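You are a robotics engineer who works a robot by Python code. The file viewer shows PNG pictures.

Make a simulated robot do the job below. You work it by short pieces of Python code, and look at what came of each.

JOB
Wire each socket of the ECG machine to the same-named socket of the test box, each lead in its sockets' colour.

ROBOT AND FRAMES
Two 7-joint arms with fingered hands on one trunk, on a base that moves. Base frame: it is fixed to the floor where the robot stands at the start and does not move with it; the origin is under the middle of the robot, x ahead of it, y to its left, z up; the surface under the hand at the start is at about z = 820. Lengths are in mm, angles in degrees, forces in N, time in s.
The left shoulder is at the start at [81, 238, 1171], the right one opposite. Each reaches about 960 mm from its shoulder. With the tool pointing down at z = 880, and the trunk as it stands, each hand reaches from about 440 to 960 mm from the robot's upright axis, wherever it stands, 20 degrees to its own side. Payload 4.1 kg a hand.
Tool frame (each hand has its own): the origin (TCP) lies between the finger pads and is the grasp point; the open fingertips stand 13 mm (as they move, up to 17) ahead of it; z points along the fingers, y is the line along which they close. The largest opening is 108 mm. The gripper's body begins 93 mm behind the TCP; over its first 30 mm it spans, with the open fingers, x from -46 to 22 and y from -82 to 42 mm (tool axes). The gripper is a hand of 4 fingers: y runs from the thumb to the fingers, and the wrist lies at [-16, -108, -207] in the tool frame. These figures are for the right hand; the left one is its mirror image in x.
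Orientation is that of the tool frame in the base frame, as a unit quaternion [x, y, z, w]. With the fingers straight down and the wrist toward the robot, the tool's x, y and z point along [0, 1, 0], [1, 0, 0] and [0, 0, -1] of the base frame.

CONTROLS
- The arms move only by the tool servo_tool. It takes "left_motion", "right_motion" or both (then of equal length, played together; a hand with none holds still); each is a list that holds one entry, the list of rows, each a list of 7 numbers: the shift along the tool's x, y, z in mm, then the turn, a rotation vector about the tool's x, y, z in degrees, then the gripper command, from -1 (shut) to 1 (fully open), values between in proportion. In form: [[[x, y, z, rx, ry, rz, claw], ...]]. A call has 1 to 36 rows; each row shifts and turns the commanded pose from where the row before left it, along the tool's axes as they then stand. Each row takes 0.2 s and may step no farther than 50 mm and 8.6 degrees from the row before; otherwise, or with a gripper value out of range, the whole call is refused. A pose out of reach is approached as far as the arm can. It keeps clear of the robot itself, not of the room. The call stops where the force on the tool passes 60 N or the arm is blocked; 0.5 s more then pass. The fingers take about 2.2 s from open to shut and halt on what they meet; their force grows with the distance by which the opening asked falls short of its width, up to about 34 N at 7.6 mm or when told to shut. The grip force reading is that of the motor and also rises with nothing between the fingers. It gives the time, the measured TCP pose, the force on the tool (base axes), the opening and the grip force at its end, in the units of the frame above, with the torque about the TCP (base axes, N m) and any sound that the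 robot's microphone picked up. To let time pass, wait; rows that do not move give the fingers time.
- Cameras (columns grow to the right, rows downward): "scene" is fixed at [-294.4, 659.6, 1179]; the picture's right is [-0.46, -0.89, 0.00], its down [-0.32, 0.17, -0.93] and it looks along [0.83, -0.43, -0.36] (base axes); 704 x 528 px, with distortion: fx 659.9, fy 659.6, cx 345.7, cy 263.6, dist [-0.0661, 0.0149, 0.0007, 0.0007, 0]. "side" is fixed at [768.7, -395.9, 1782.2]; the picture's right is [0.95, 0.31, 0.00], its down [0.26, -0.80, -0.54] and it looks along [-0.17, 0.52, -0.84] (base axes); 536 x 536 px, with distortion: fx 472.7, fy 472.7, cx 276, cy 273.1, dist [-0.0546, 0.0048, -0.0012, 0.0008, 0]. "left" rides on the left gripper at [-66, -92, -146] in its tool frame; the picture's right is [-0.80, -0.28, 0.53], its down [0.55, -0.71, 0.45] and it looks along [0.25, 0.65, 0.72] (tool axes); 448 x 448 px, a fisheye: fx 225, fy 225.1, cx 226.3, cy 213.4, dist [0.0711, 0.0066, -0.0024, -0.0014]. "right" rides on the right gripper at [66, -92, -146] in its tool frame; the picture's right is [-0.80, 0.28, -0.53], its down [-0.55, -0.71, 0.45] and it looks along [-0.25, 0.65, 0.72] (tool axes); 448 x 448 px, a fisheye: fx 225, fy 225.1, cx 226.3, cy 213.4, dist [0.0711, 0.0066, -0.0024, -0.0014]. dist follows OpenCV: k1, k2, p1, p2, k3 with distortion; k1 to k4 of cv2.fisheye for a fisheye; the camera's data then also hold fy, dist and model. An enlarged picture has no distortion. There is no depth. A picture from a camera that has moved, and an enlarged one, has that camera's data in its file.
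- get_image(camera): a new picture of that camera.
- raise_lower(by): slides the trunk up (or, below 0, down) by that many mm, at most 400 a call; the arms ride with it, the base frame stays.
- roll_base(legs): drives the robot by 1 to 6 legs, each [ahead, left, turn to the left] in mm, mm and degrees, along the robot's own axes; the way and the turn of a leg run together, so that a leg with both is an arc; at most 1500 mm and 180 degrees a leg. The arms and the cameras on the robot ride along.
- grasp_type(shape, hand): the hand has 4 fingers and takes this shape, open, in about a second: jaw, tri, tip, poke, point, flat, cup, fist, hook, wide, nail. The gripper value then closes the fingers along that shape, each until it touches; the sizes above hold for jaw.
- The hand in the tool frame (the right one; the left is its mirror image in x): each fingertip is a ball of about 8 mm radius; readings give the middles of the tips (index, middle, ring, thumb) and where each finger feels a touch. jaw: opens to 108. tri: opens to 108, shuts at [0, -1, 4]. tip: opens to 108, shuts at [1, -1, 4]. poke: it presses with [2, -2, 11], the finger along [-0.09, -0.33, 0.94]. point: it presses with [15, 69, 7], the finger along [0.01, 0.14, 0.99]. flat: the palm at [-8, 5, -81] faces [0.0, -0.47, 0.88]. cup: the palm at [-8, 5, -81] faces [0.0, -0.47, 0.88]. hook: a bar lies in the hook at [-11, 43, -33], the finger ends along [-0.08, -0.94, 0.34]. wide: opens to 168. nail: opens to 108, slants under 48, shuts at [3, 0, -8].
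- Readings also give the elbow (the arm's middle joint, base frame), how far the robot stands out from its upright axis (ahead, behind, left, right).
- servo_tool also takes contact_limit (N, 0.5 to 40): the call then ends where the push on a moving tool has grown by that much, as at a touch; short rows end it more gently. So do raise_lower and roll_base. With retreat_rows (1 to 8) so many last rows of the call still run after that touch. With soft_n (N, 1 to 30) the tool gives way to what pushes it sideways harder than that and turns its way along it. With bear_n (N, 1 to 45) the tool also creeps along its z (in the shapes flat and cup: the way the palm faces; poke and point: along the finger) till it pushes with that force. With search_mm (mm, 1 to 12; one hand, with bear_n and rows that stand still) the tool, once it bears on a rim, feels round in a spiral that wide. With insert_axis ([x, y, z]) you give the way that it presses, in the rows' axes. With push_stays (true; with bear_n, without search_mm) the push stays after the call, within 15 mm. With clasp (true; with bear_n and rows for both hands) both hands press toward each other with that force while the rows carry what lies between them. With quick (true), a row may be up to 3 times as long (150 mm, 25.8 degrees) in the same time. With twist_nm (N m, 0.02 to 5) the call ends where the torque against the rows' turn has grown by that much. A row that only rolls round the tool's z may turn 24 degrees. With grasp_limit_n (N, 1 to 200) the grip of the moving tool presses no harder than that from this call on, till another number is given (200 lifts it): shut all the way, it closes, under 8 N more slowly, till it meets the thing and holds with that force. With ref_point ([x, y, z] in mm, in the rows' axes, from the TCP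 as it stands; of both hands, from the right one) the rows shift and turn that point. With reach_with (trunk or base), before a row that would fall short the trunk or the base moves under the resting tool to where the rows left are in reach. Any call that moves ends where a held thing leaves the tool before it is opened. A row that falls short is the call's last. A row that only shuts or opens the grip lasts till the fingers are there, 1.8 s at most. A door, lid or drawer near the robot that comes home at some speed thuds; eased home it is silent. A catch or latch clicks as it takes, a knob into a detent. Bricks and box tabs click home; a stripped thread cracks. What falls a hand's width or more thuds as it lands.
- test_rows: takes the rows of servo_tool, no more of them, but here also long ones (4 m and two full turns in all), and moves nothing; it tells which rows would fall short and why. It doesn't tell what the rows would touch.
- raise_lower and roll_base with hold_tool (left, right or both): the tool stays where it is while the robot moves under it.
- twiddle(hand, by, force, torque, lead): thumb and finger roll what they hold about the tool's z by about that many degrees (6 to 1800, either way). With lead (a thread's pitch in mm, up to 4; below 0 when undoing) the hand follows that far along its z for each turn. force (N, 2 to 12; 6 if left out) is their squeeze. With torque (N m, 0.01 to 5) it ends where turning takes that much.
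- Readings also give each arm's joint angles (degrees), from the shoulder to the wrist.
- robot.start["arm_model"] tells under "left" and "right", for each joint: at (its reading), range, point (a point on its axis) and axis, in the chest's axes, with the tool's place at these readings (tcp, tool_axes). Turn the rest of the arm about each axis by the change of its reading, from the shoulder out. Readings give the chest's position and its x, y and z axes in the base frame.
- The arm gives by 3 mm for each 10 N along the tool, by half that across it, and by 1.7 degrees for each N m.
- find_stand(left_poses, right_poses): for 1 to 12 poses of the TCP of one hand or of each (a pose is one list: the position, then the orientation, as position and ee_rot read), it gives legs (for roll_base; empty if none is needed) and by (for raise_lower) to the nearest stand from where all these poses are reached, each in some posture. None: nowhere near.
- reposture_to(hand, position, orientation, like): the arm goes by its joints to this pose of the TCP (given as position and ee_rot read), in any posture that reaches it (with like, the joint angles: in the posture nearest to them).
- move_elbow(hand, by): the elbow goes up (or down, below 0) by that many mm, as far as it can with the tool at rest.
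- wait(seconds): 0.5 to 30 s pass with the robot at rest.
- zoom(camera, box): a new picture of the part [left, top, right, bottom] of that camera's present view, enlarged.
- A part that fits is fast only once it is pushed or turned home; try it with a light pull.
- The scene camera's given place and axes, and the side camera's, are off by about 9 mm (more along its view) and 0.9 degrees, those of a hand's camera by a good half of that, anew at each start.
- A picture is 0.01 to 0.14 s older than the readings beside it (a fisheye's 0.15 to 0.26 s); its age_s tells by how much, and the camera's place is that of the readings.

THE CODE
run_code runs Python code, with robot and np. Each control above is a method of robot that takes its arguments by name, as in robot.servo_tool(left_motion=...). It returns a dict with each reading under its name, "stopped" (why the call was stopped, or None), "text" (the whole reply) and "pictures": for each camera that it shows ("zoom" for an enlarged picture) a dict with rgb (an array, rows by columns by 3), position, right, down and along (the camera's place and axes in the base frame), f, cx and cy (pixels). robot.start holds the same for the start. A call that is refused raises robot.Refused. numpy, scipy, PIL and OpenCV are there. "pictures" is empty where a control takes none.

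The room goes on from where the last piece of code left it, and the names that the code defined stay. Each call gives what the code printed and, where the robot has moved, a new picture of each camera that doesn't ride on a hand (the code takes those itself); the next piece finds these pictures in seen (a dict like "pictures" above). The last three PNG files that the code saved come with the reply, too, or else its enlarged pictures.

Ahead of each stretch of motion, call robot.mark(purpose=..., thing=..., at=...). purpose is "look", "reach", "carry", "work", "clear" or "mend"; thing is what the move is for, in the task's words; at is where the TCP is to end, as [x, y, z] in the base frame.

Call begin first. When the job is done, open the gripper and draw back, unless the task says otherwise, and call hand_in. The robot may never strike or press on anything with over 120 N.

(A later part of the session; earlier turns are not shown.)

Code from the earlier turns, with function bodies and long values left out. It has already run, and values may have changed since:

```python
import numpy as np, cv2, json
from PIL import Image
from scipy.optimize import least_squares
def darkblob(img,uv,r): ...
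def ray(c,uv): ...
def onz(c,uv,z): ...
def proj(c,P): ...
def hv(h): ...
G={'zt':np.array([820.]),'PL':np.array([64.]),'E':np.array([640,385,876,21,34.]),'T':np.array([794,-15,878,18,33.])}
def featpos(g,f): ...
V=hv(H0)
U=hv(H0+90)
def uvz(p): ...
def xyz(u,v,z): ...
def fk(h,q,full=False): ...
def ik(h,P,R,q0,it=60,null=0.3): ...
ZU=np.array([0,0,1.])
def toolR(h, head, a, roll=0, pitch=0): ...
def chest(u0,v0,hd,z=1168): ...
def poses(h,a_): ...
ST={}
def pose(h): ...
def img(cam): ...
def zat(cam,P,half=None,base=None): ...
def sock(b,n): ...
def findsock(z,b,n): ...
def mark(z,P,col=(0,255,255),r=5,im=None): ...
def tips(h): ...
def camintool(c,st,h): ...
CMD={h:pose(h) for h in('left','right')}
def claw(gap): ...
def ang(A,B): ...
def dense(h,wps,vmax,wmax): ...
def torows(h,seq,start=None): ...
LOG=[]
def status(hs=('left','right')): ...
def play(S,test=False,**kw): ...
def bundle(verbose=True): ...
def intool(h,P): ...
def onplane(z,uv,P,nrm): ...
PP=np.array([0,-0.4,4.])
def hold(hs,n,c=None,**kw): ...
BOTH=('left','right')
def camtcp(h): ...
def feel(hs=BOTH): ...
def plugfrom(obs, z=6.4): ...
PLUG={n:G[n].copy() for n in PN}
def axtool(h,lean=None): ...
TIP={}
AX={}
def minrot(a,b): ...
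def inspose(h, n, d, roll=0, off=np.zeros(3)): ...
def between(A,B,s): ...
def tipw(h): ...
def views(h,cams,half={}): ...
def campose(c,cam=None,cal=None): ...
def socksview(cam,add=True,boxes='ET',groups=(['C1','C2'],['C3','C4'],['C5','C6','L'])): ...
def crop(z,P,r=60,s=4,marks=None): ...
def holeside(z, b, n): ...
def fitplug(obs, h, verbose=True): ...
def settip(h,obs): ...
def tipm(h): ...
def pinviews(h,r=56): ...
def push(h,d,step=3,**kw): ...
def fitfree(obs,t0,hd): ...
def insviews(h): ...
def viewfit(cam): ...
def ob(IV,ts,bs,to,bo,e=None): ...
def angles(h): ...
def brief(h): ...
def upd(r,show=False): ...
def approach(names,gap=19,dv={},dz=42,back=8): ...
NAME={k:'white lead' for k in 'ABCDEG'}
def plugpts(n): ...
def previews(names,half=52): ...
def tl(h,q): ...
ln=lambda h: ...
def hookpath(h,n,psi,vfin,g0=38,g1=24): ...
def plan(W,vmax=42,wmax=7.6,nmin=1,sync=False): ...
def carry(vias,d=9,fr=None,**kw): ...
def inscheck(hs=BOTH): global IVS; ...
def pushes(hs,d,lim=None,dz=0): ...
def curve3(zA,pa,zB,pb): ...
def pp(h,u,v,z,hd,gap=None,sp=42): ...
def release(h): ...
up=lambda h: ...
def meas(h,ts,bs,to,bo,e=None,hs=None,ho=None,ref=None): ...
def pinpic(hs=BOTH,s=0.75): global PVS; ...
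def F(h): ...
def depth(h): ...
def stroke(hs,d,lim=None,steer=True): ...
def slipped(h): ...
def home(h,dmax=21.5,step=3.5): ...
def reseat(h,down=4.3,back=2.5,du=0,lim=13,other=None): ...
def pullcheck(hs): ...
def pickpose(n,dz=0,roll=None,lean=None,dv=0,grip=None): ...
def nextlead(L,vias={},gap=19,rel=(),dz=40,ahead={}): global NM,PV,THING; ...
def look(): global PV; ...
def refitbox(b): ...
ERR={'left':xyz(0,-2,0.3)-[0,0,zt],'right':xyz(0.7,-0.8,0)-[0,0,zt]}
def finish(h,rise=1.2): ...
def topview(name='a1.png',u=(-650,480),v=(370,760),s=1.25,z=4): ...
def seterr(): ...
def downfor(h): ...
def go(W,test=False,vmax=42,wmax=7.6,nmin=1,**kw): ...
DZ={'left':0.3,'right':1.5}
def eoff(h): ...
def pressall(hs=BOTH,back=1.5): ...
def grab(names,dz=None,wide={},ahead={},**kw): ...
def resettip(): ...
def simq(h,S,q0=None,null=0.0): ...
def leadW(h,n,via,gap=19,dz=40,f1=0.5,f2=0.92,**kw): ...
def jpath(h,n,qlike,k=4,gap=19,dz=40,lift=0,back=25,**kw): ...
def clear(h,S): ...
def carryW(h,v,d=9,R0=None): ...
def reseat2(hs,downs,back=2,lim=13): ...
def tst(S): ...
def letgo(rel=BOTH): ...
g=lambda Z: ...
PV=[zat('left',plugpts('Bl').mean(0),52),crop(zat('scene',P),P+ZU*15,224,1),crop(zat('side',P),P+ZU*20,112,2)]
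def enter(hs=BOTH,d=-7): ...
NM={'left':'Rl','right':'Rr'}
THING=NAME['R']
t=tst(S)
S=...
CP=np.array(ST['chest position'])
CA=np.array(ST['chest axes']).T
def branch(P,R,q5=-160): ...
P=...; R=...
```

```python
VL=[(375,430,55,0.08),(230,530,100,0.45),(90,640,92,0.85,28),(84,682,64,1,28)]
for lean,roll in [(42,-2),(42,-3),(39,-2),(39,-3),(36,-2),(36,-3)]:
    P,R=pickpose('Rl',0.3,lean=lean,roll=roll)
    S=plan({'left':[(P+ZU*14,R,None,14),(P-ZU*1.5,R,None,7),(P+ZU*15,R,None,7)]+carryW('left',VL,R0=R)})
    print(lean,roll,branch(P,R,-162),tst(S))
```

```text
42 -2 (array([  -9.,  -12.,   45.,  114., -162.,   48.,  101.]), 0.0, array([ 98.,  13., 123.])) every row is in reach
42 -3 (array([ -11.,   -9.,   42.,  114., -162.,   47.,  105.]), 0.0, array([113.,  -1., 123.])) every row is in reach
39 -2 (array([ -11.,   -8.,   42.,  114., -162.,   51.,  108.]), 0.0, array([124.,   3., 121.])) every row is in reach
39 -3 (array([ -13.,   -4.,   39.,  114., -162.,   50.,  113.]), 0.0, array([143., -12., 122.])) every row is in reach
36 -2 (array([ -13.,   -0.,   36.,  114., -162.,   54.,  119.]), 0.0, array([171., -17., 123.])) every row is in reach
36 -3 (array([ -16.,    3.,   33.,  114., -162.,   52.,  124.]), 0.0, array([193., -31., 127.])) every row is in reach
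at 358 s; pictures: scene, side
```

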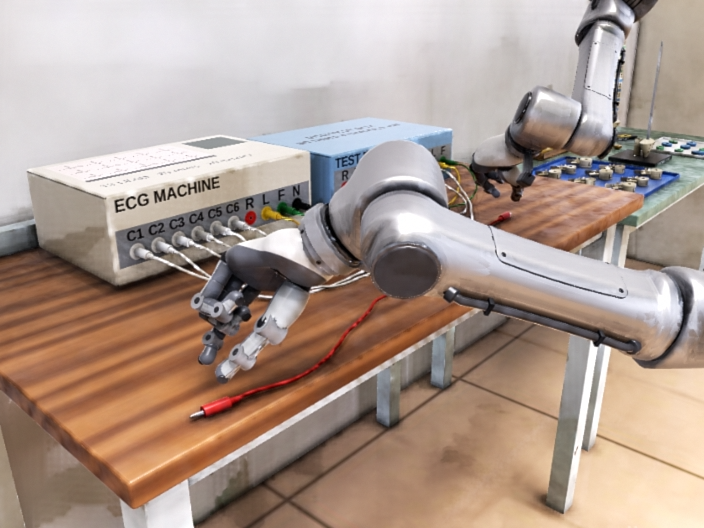

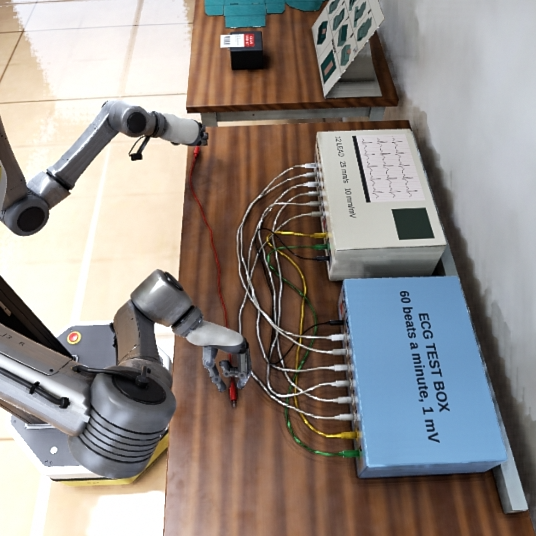

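```python
KW={'left':dict(lean=40,roll=-3),'right':{}}
W={}
for h,n in NM.items():
    P,R=pickpose(n,DZ[h],**KW[h]); W[h]=[(P+ZU*16,R,None,8)]
robot.mark(purpose='reach',thing=THING,at=pickpose('Rl')[0].round().tolist())
r=go(W,nmin=4); print(r.get('stopped')); status(); seterr(); look()
for h,i in (('left',2),('right',3)): print(h,proj(PV[i],tips(h)[[0,3]]).round(), uvz(tips(h)[[0,3]]))
```

```text
None
left uvz [406.7 411.3  27. ] err [-1.4  2.8  0. ] rot [-0.1 -0.3 -0.7] F [ 0.1  0.  -0.2] gap 21.8 grip 0.0 q [ -13   -4   38  117 -162   51  113] elbow [145. -13. 124.]
right uvz [-313.2  509.2   27.5] err [-0.3 -0.3 -0.2] rot [ 0.1  0.2 -0. ] F [ 0.7 -0.3  0. ] gap 24.1 grip 0.1 q [  66   38 -119  113   19 -100   98] elbow [-471.  400.  387.]
ERR [[-1.0, 3.2, 0.5], [-0.4, -0.2, 0.0]]
left [[182.  84.]
 [287. 184.]] [[406.1 429.8  25.2]
 [412.7 394.1  24.6]]
right [[114. 133.]
 [338. 165.]] [[-315.   526.9   23.4]
 [-316.6  490.2   25.2]]
at 359 s; pictures: scene, side, a1.png
```

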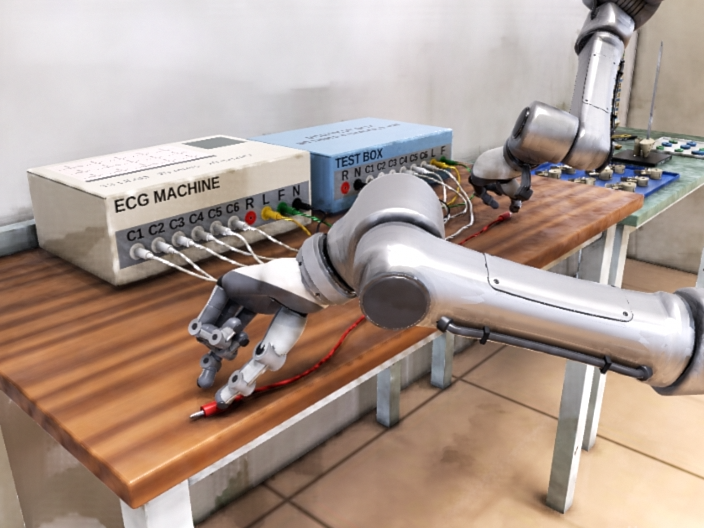

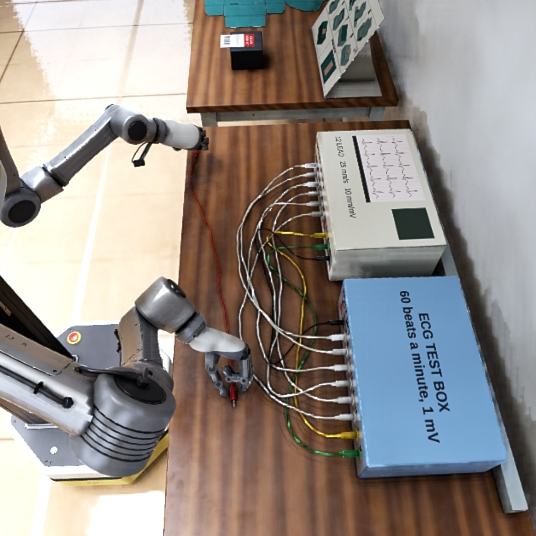

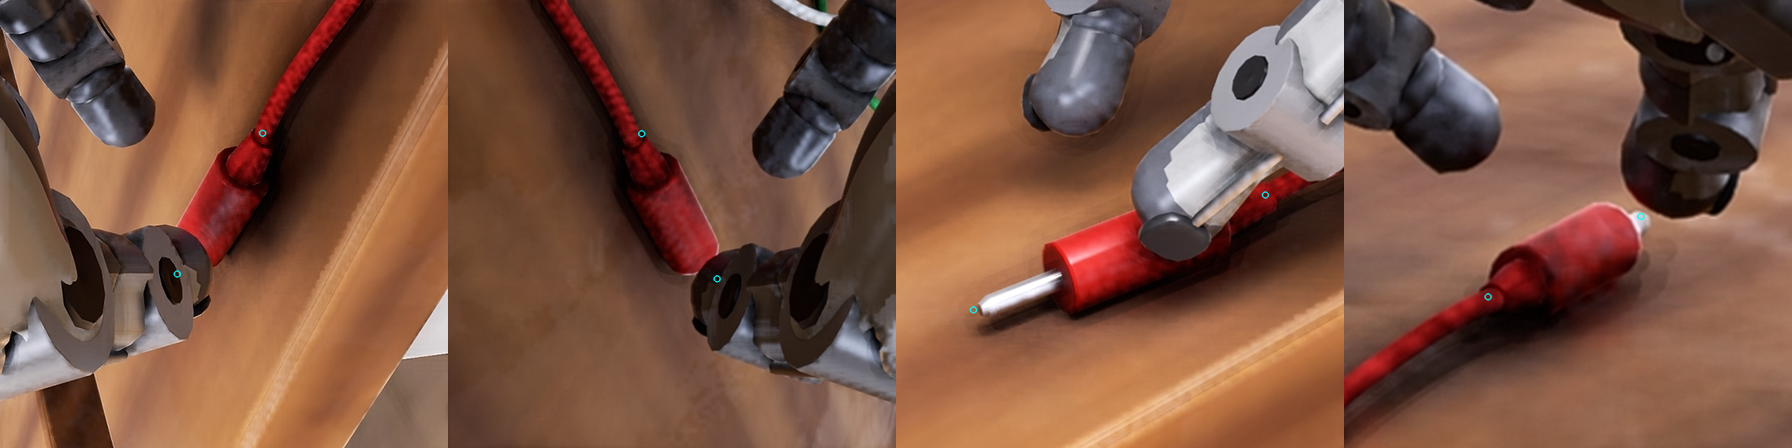

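```python
resettip()
W={}
for h,n in NM.items():
    P,R=pickpose(n,{'left':0.7,'right':1.1}[h],**KW[h]); P=P-ERR[h]
    if h=='left':
        R42=pickpose(n)[1]; dR=R.T@R42; AX[h]=dR@AX[h]; TIP[h]=PP+dR@(TIP[h]-PP)
    W[h]=[(P+ZU*4,R,None,7),(P,R,None,4)]
r=go(W)
print('down',[(h,F(h).round(1).tolist(),(uvz(pose(h)[0])-uvz(CMD[h][0]+ERR[h])).round(1).tolist()) for h in BOTH])
r=hold(BOTH,3,-1,grasp_limit_n=5)
if min(ST[h+'_grasp_force'] for h in BOTH)<4: r=hold(BOTH,2)
robot.mark(purpose='carry',thing=THING,at=inspose('left','R',9)[0].round().tolist())
r=go({h:[(CMD[h][0]+ZU*12+V*3,CMD[h][1],None,6)] for h in BOTH},grasp_limit_n=3.5)
print('up',r.get('stopped'),[(h,ST[h+'_grasp_force'],angles(h),ST[h+'_fingertips'][0],ST[h+'_fingertips'][3]) for h in BOTH])
for h in BOTH:
    T=ST.get(h+'_touch')
    if T and T[0] and T[3]: TIP[h]=TIP[h]+[0,np.clip((T[0][1]+T[3][1])/2+(1.0 if h=='left' else 0.7),-4,4)*0.4,0]
ok=not r.get('stopped') and all(None not in angles(h) and np.mean(angles(h))<27 for h in BOTH); print(ok)
VI={'left':VL,'right':[(-295,515,55,0.08),(-205,575,100,0.45),(-155,650,92,0.85,28),(-153,692,65,1,28)]}
if ok:
    r=carry(VI); print(r.get('stopped'))
    if not r.get('stopped'): inscheck()
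```

```text
down [('left', [1.0, 0.1, 6.0], [-1.7, -1.1, 1.9]), ('right', [-1.3, 0.1, 3.8], [-0.5, 0.4, 0.5])]
up None [('left', 2.8, [18, 11], [-1.8, 5.2, 5.1], [0.4, -16.1, 5.4]), ('right', 3.0, [1, 12], [1.1, 10.3, 5.3], [0.3, -12.5, 4.0])]
True
left uvz [ 76.1 696.6  57.1] err [-5.8 -1.7  0.2] rot [-0.3  0.1 -0.8] F [ 0.2  0.5 -0.5] gap 0.0 grip 2.9 q [  25   20   -7   72 -118   57   71] elbow [269. 249. 190.]
right uvz [-152.3  708.9   59.7] err [-1.5  1.   0.2] rot [ 0.4  0.2 -0.2] F [ 0.7 -0.6  0.3] gap 3.9 grip 3.2 q [ 62  40 -95  72 -45   2  70] elbow [-487.  388.  383.]
[[16, 27], [16, 27]]
None
right 
left
at 368 s; pictures: scene, side, a1.png
```

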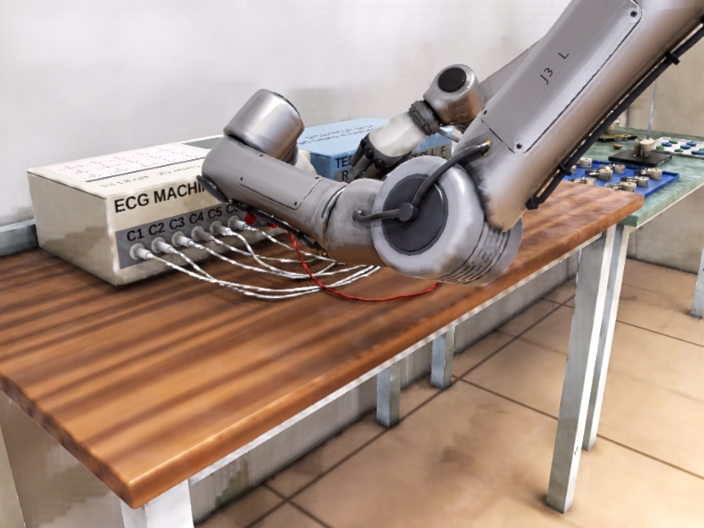

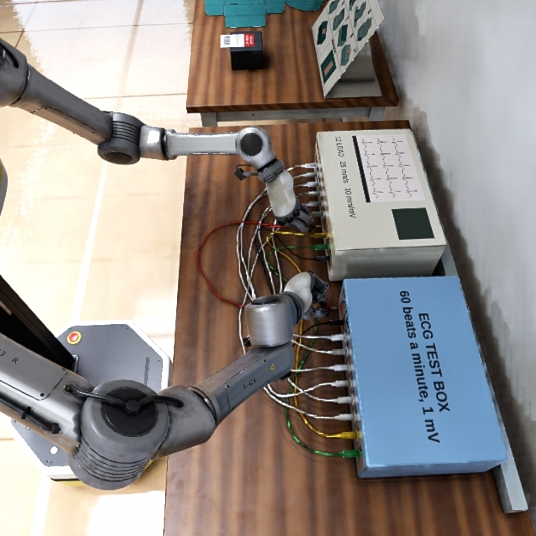

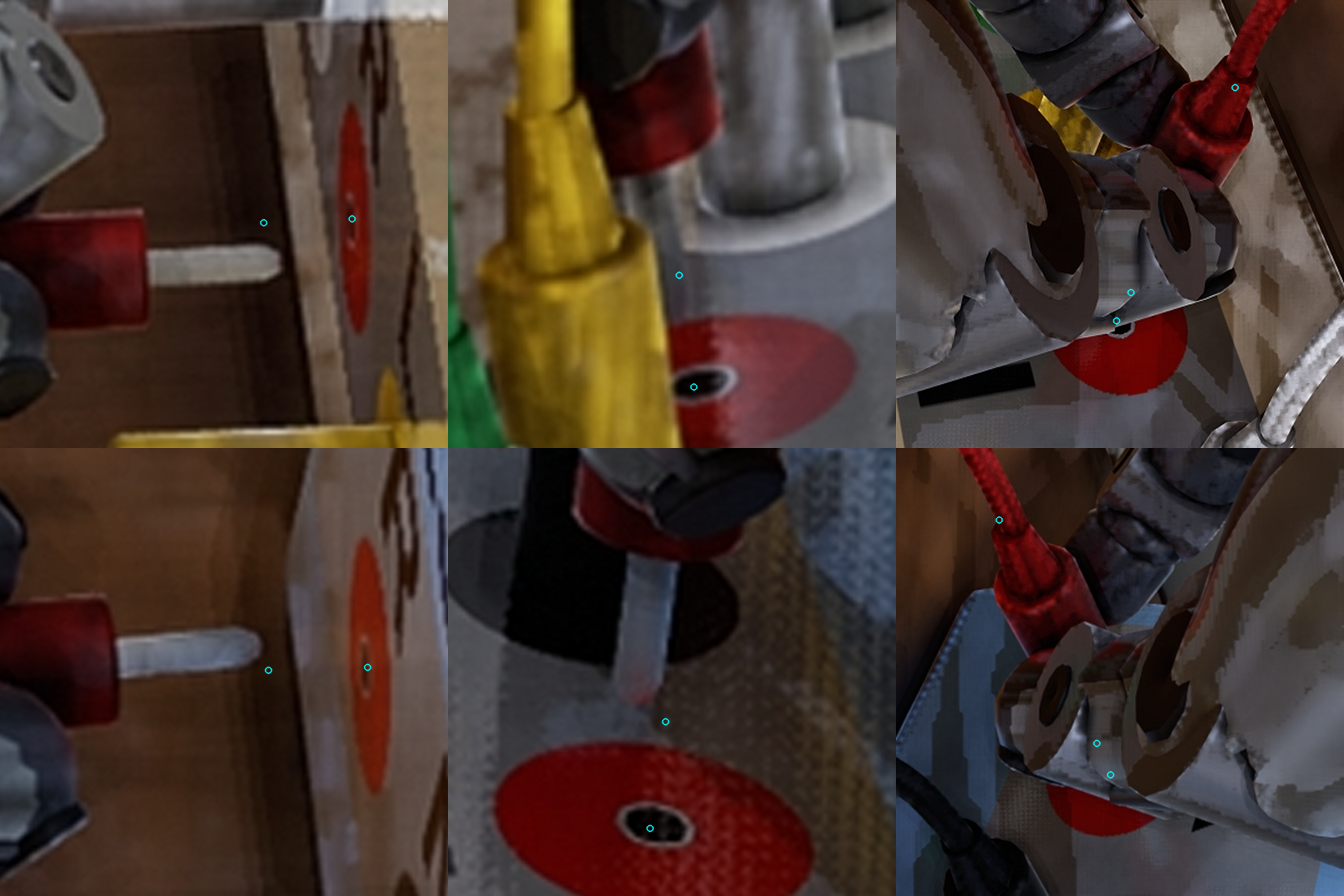

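```python
print(uvz(camtcp('left')),uvz(pose('left')[0]),uvz(CMD['left'][0]),ST['left_fingertips'])
IV=IVS['left']; z=IV[1]; im=np.clip((z['rgb']/255.)**0.55*255,0,255).astype(np.uint8)
im2=np.clip((IVS['right'][1]['rgb']/255.)**0.5*255,0,255).astype(np.uint8)
Image.fromarray(np.hstack([cv2.resize(im,None,fx=2,fy=2,interpolation=cv2.INTER_CUBIC),cv2.resize(im2,None,fx=2,fy=2,interpolation=cv2.INTER_CUBIC)])).save('a1.png')
```

```text
[ 75.9 697.3  57.7] [ 76.1 696.6  57.1] [ 81.9 698.4  56.9] [[-1.6, 6.7, 5.6], [8.6, -2.8, -58.6], [28.0, -5.7, -66.2], [0.0, -15.5, 3.3]]
at 368 s; pictures: a1.png
```

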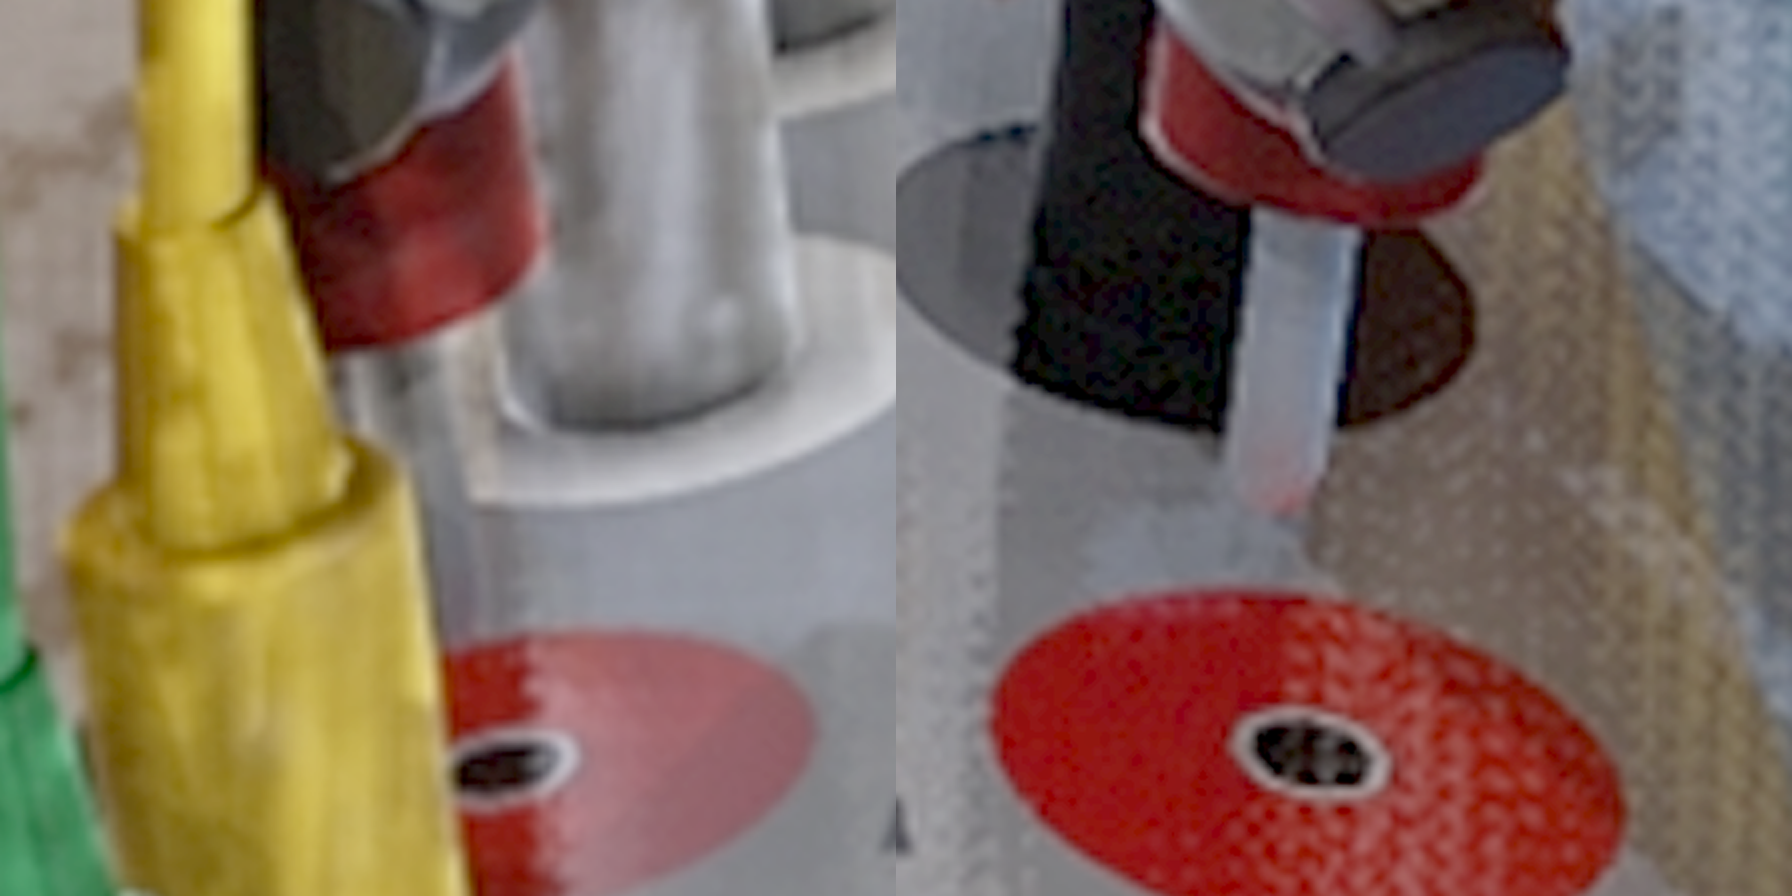

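```python
meas('left',(283,261),(149,269),(223,324),(195,137),(347,68),hs=(352,222),ho=(252,382))
meas('right',(262,197),(116,211),(188,258),(209,70),(116,82),hs=(366,221),ho=(208,376))
E0={h:(camtcp(h)+pose(h)[0])/2-CMD[h][0] for h in BOTH}
robot.mark(purpose='work',thing=THING+' into R',at=inspose('left','R',-14)[0].round().tolist())
r=go({h:[(*inspose(h,'R',2.5),None,3.5)] for h in BOTH},nmin=3); print(r.get('stopped'))
for h in BOTH:
    e=(camtcp(h)+pose(h)[0])/2-CMD[h][0]; print(h,'err was',(np.array([U,V,ZU])@E0[h]).round(1),'now',(np.array([U,V,ZU])@e).round(1),angles(h))
status(); inscheck()
```

```text
left tip-plan uvz [-4.4  1.7 -0.4] yaw,pitch [-1.   2.3] res 0.7
  tip to hole uvz [-4.4 -7.3 -0.4]
  TIP [20.3  1.8 26.8] AX [78.1  1.1 62.4]
right tip-plan uvz [ 0.9 -0.9  3. ] yaw,pitch [ 4.2 -0.5] res 1.8
  tip to hole uvz [ 1.1 -9.8  3. ]
  TIP [-19.8  -1.6  25.7] AX [-74.4   3.3  66.7]
None
left err was [-6.  -1.4  0.5] now [-6.  -0.4  1.8] [17, 37]
right err was [-0.9  0.9 -0.1] now [-1.2  1.5  0.4] [17, 24]
left uvz [ 79.5 702.3  60.9] err [-6.3 -1.1  2.3] rot [-0.4  0.1 -0.7] F [-0.2 -0.4 -0.4] gap 0.0 grip 3.0 q [  26   20   -7   71 -118   59   73] elbow [267. 259. 193.]
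right uvz [-150.   717.4   57.1] err [-0.5  2.1  0.8] rot [ 0.1 -0.   0.1] F [ 0.4 -0.4  0. ] gap 3.9 grip 2.9 q [  65   39 -101   72  -42   -4   74] elbow [-472.  397.  397.]
right 
left
at 369 s; pictures: scene, side, a1.png
```

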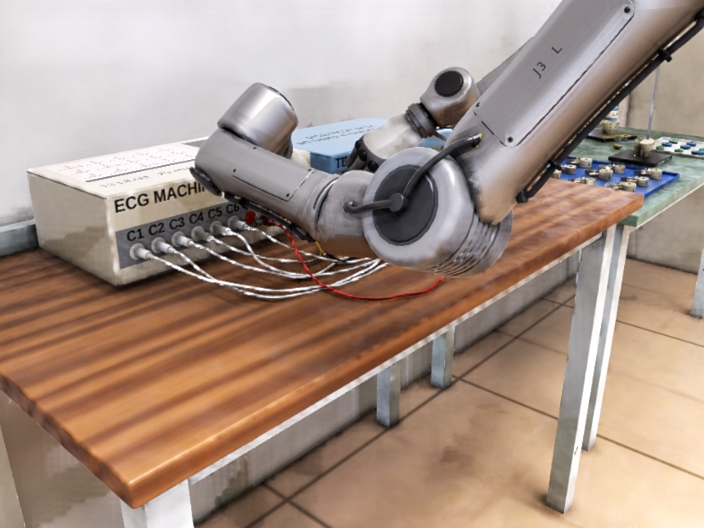

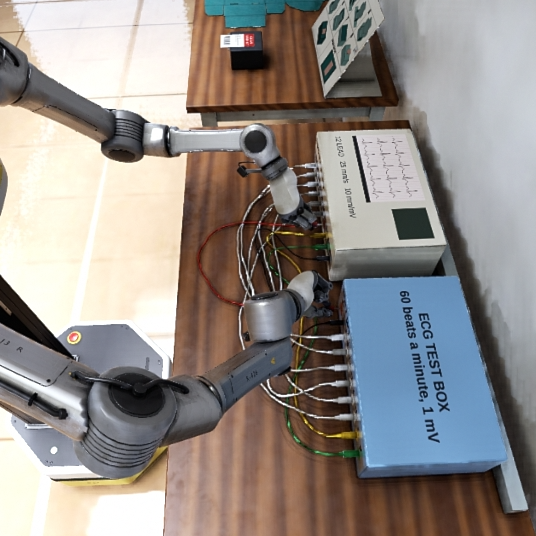

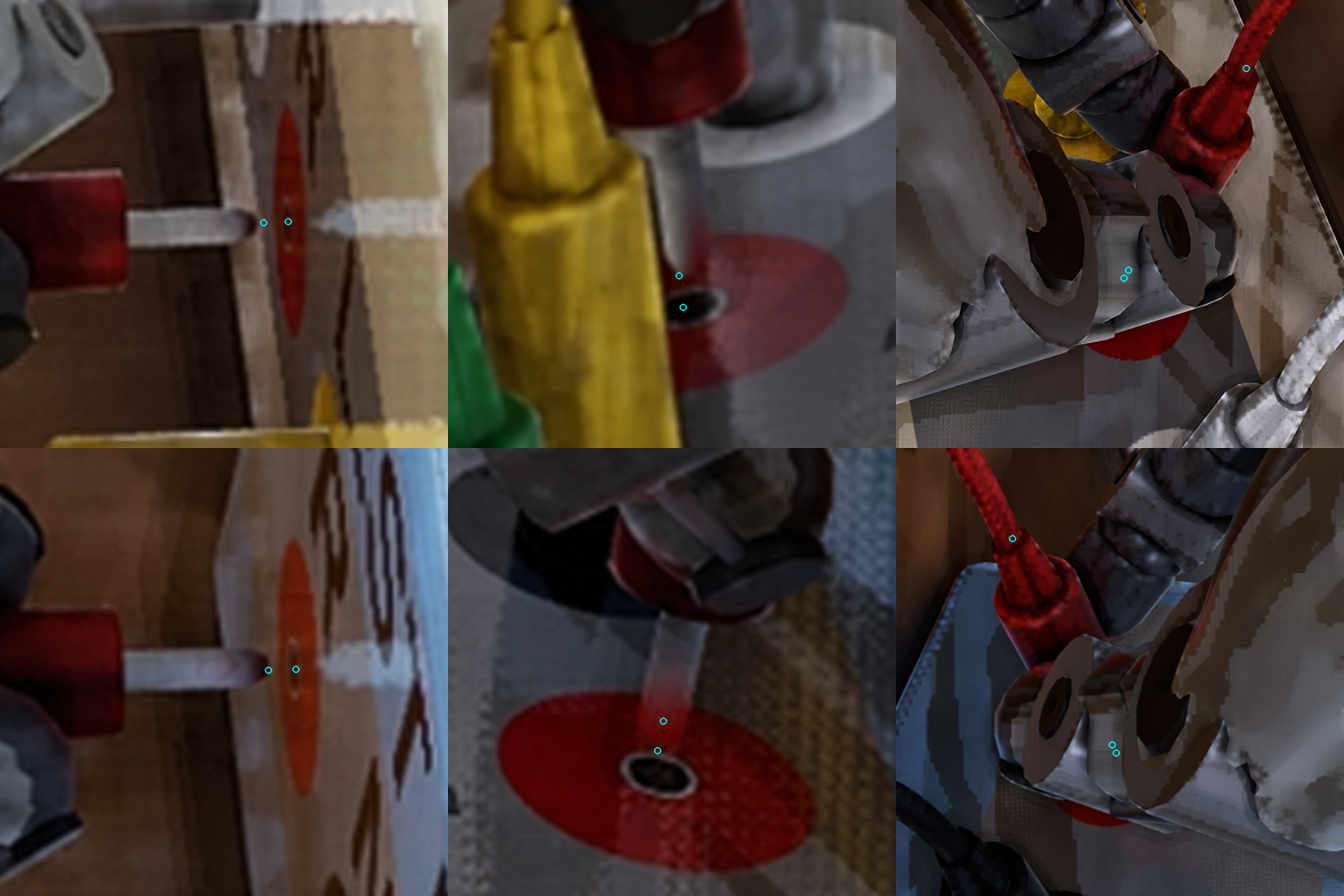

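```python
r=go({h:[(*inspose(h,'R',-7.7 if h=='left' else -6.8),None,3.2)] for h in BOTH}); print(r.get('stopped'))
for h in BOTH: brief(h)
pinpic(s=1)
```

```text
None
left t 370.0 tip [-6.7  4.9  3.4] F [-0.5 -2.9 -0.4] grip 3.0 ang [19, 34] tips [-1.6, 6.7, 5.6] [0.0, -15.5, 3.3] 
right t 370.0 tip [-0.8  6.6 -0.3] F [ 0.1 -4.  -0.3] grip 3.2 ang [19, 22] tips [1.4, 8.8, 3.6] [0.3, -12.5, 4.0]
at 370 s; pictures: scene, side, a1.png
```

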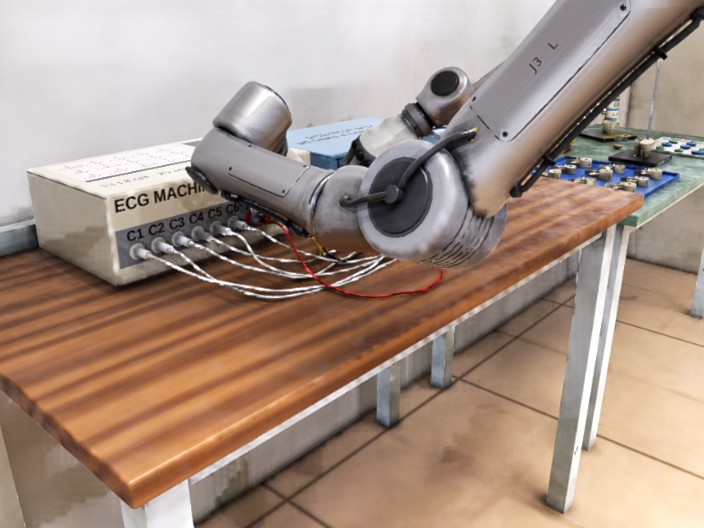

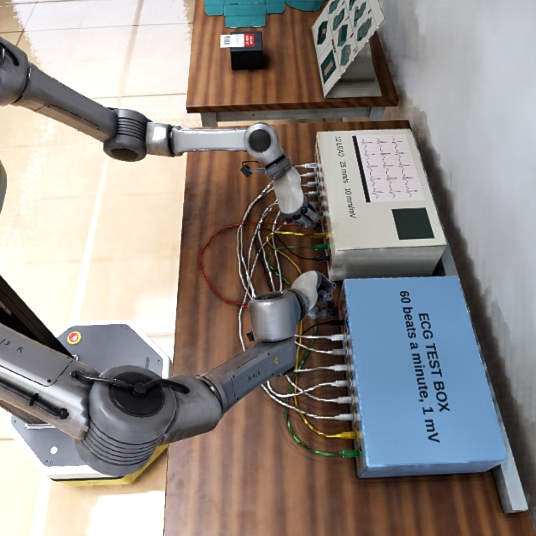

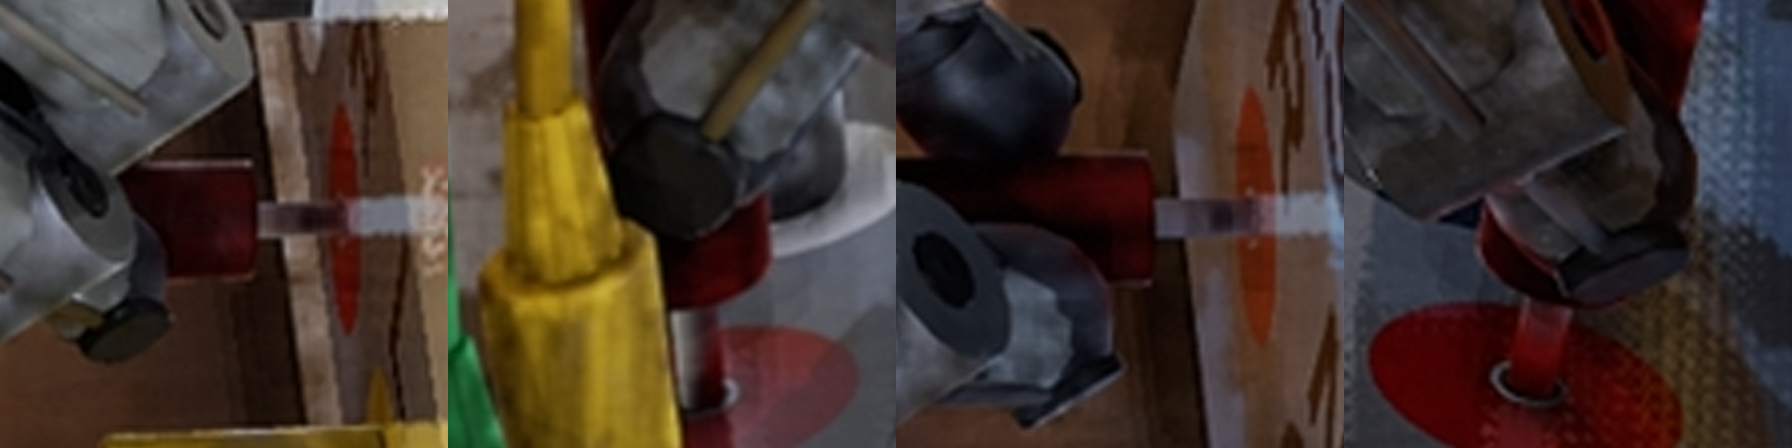

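```python
pressall()
```

```text
left t 374.2 tip [-6.6  5.9  2.1] F [ 0.6 -0.3  0.3] grip 12.5 ang [18, 7] tips [-0.9, 10.2, 4.1] [-0.3, -11.4, 3.4] 
right t 374.2 tip [-1.8  7.1  0.3] F [ 0.  -0.4 -1. ] grip 12.8 ang [-4, 14] tips [0.4, 11.0, 4.5] [0.2, -11.5, 3.0] 
rise {'left': 3.65, 'right': 2.711099219156968}
left t 375.1 tip [-5.9  9.4  5.2] F [-0.1 -3.1  0.6] grip 12.8 ang [16, 35] tips [-0.9, 10.2, 4.1] [-0.5, -11.0, 3.0] 
left t 375.8 tip [-6.1 12.1  5.5] F [ 0.2 -8.  -0.2] grip 12.7 ang [22, 24] tips [-0.9, 10.2, 4.1] [-0.9, -11.5, 2.8] 
left t 376.5 tip [-5.5 14.3  5.2] F [  1.1 -10.6  -0.1] grip 12.8 ang [13, 22] tips [-0.9, 10.2, 4.1] [-1.5, -10.9, 3.4] 
left t 377.2 tip [-5.2 17.9  5.5] F [ 0.4 -8.8 -0.6] grip 13.1 ang [15, 27] tips [-0.9, 10.2, 4.1] [-1.2, -12.0, 2.5] (377.2, 'snap')
right t 378.1 tip [-0.7  9.   1.8] F [-0.  -3.2 -1.3] grip 12.7 ang [-1, 11] tips [1.1, 9.6, 3.8] [-0.1, -11.7, 2.4] 
right t 378.8 tip [-1.2 11.6  2.9] F [ 0.3 -5.8 -1.8] grip 13.0 ang [8, 18] tips [1.1, 9.6, 3.8] [-0.1, -11.7, 2.4] 
right t 379.5 tip [-0.4 12.8  1.9] F [-1.  -9.8 -0.9] grip 13.2 ang [3, 20] tips [1.1, 9.6, 3.8] [-0.1, -11.7, 2.4] 
right t 380.2 tip [ 0.3 16.7  1.7] F [ -1.1 -10.8  -1.2] grip 13.1 ang [-7, 18] tips [1.1, 9.6, 3.8] [-0.1, -11.7, 2.4] 
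right t 380.9 tip [-0.3 20.4  1.7] F [ 1.  -8.4 -0.6] grip 13.2 ang [11, 20] tips [1.1, 9.6, 3.8] [-0.1, -11.7, 2.4] (380.9, 'snap')
{'left': True, 'right': True}
left t 382.0 tip [-5.1 16.4  4.8] F [-0.5  2.1  1. ] grip 13.1 ang [13, 21] tips [-0.9, 10.2, 4.1] [0.4, -11.3, 3.7] 
right t 382.0 tip [-0.8 20.4  1.1] F [ 1.1  3.5 -0.9] grip 13.0 ang [1, 11] tips [1.3, 11.6, 4.1] [-0.1, -11.7, 2.4]
at 382 s; pictures: scene, side, a1.png
```

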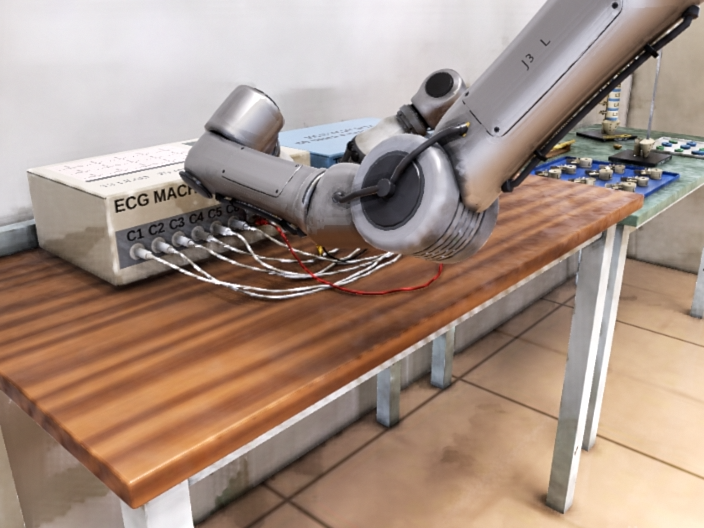

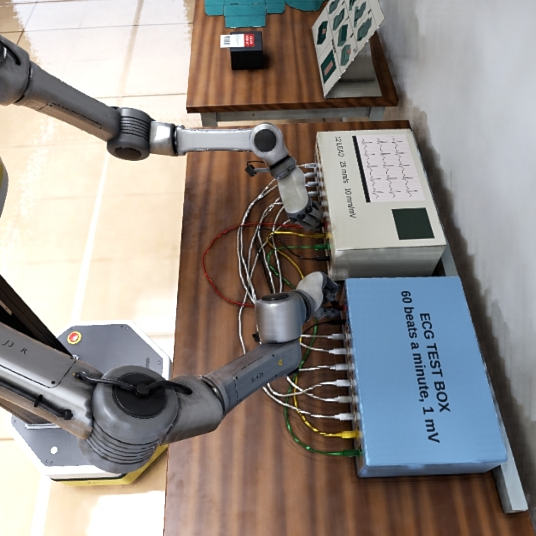

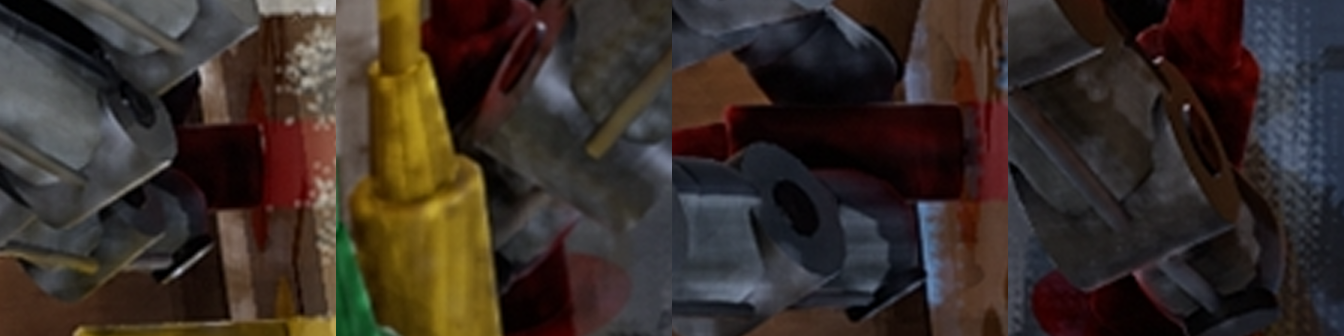

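```python
def away():
    W={}
    for h,(a,b) in {'left':((105,660,150),(170,570,270)),'right':((-175,668,150),(-260,570,270))}.items():
        p0,R0=CMD[h]; W[h]=[(p0+ZU*30-V*8,R0,claw(16.5),14),(xyz(*a),R0,claw(30),30),(xyz(*b),R0,1.0,26)]
    return plan(W)
S=away(); t=tst(S); print(t,len(S['left'])); print(simq('left',S['left'])[-1].round(),simq('right',S['right'])[-1].round())
if 'every row' in t:
    letgo(); S=away()
    robot.mark(purpose='clear',thing=THING,at=xyz(170,570,270).round().tolist())
    r=play(S); print(r.get('stopped')); status()
    topview('a2.png',v=(370,790))
```

```text
every row is in reach 13
[  21.   39.    5.  108. -109.   81.  100.    0.] [ 100.   72. -130.  120.  -36.  -15.   77.    0.]
None
left uvz [166.7 568.1 272.6] err [-3.3 -1.9  2.6] rot [-0.2  0.  -0.8] F [-1.2  0.5  0.5] gap 101.5 grip 0.0 q [  20   39    5  110 -108   82  101] elbow [390. 214. 243.]
right uvz [-260.2  571.2  270.6] err [-0.2  1.2  0.6] rot [ 0.1 -0.   0.1] F [ 0.2 -0.2  0.5] gap 103.7 grip 0.0 q [ 101   72 -131  121  -37  -15   79] elbow [-596.  307.  637.]
at 388 s; pictures: scene, side, a2.png
```

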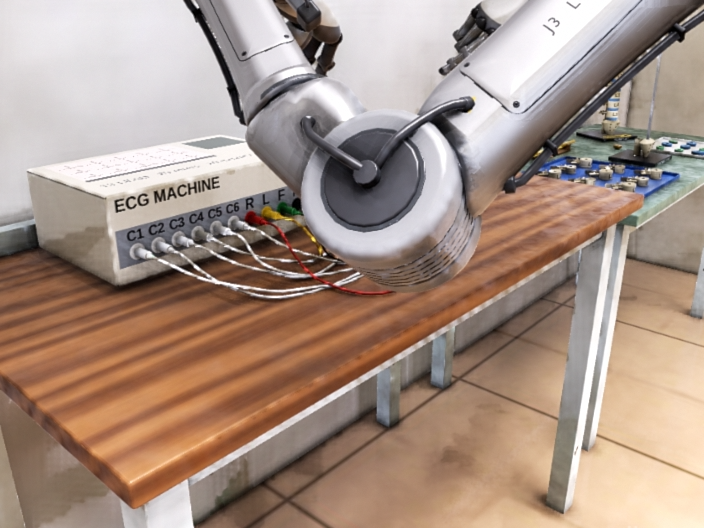

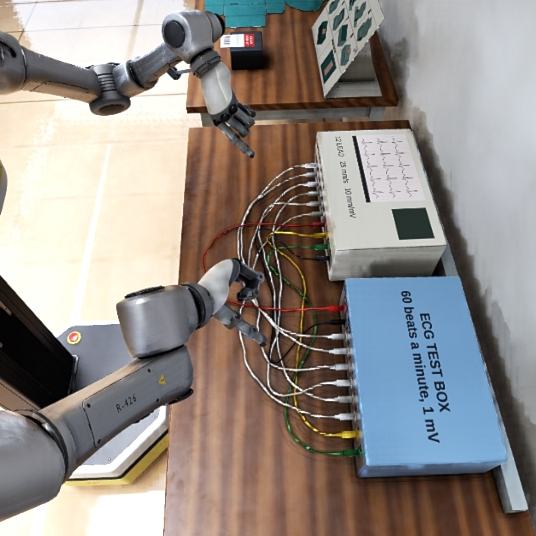

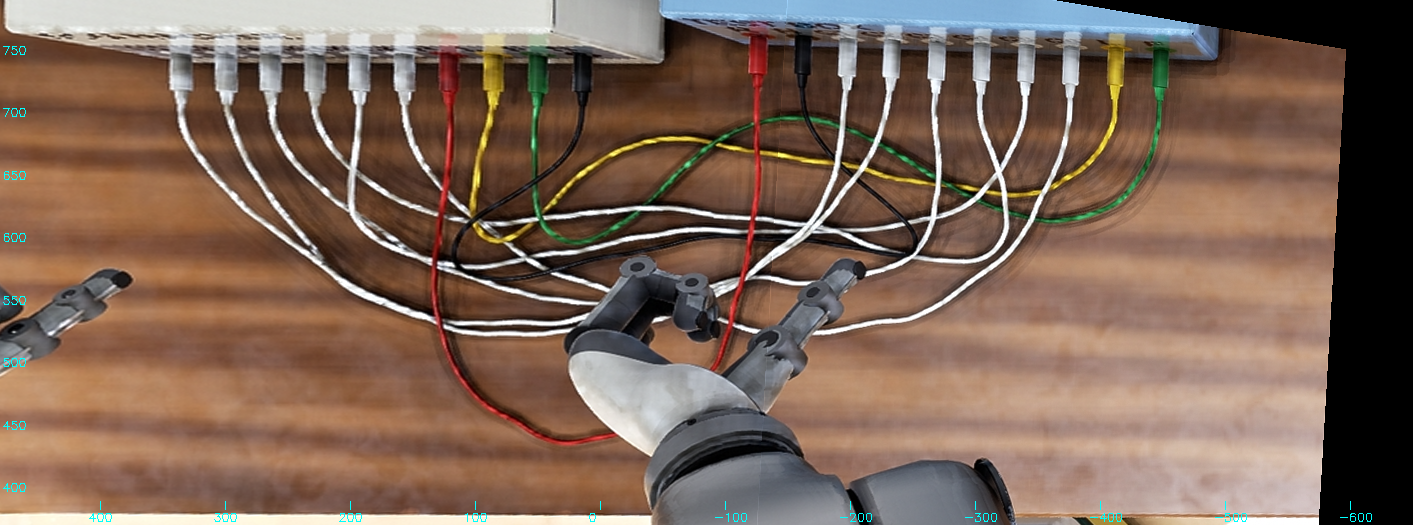

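```python
order={'E':['C1','C2','C3','C4','C5','C6','R','L','F','N'],'T':['R','N','C1','C2','C3','C4','C5','C6','L','F']}
rows=[]
for b in 'ET':
    ims=[]
    for n in order[b]:
        P=sock(b,n)-V*16; z=zat('side',P); 
        # view on the plugs' plane: 8 px per mm, v up
        uu,vv=np.meshgrid(np.linspace(11,-11,176),np.linspace(12,-48,480)); nrm=hv(G[b][3]); lat=np.cross(ZU,nrm)
        Q=sock(b,n)+uu[...,None]*lat+vv[...,None]*nrm
        m=proj(z,Q).astype(np.float32).reshape(480,176,2); im=cv2.remap(z['rgb'],m[...,0],m[...,1],cv2.INTER_CUBIC)
        im=np.clip((im/255.)**0.8*255,0,255).astype(np.uint8).copy(); cv2.putText(im,b+' '+n,(5,470),0,0.7,(0,255,255),2); ims.append(im)
    rows.append(np.hstack(ims))
Image.fromarray(np.vstack(rows)).save('a1.png')
A=zat('left',(sock('E','C5')+sock('E','C6'))/2,112); B=zat('right',(sock('T','C3')+sock('T','C4'))/2,112)
Image.fromarray(np.hstack([A['rgb'],B['rgb']])).save('a2.png')
C=robot.zoom(camera='scene',box=[110,170,320,300])['pictures']['zoom']; Image.fromarray(C['rgb']).save('a3.png')
```

```text
at 398 s; pictures: a1.png, a2.png, a3.png
```

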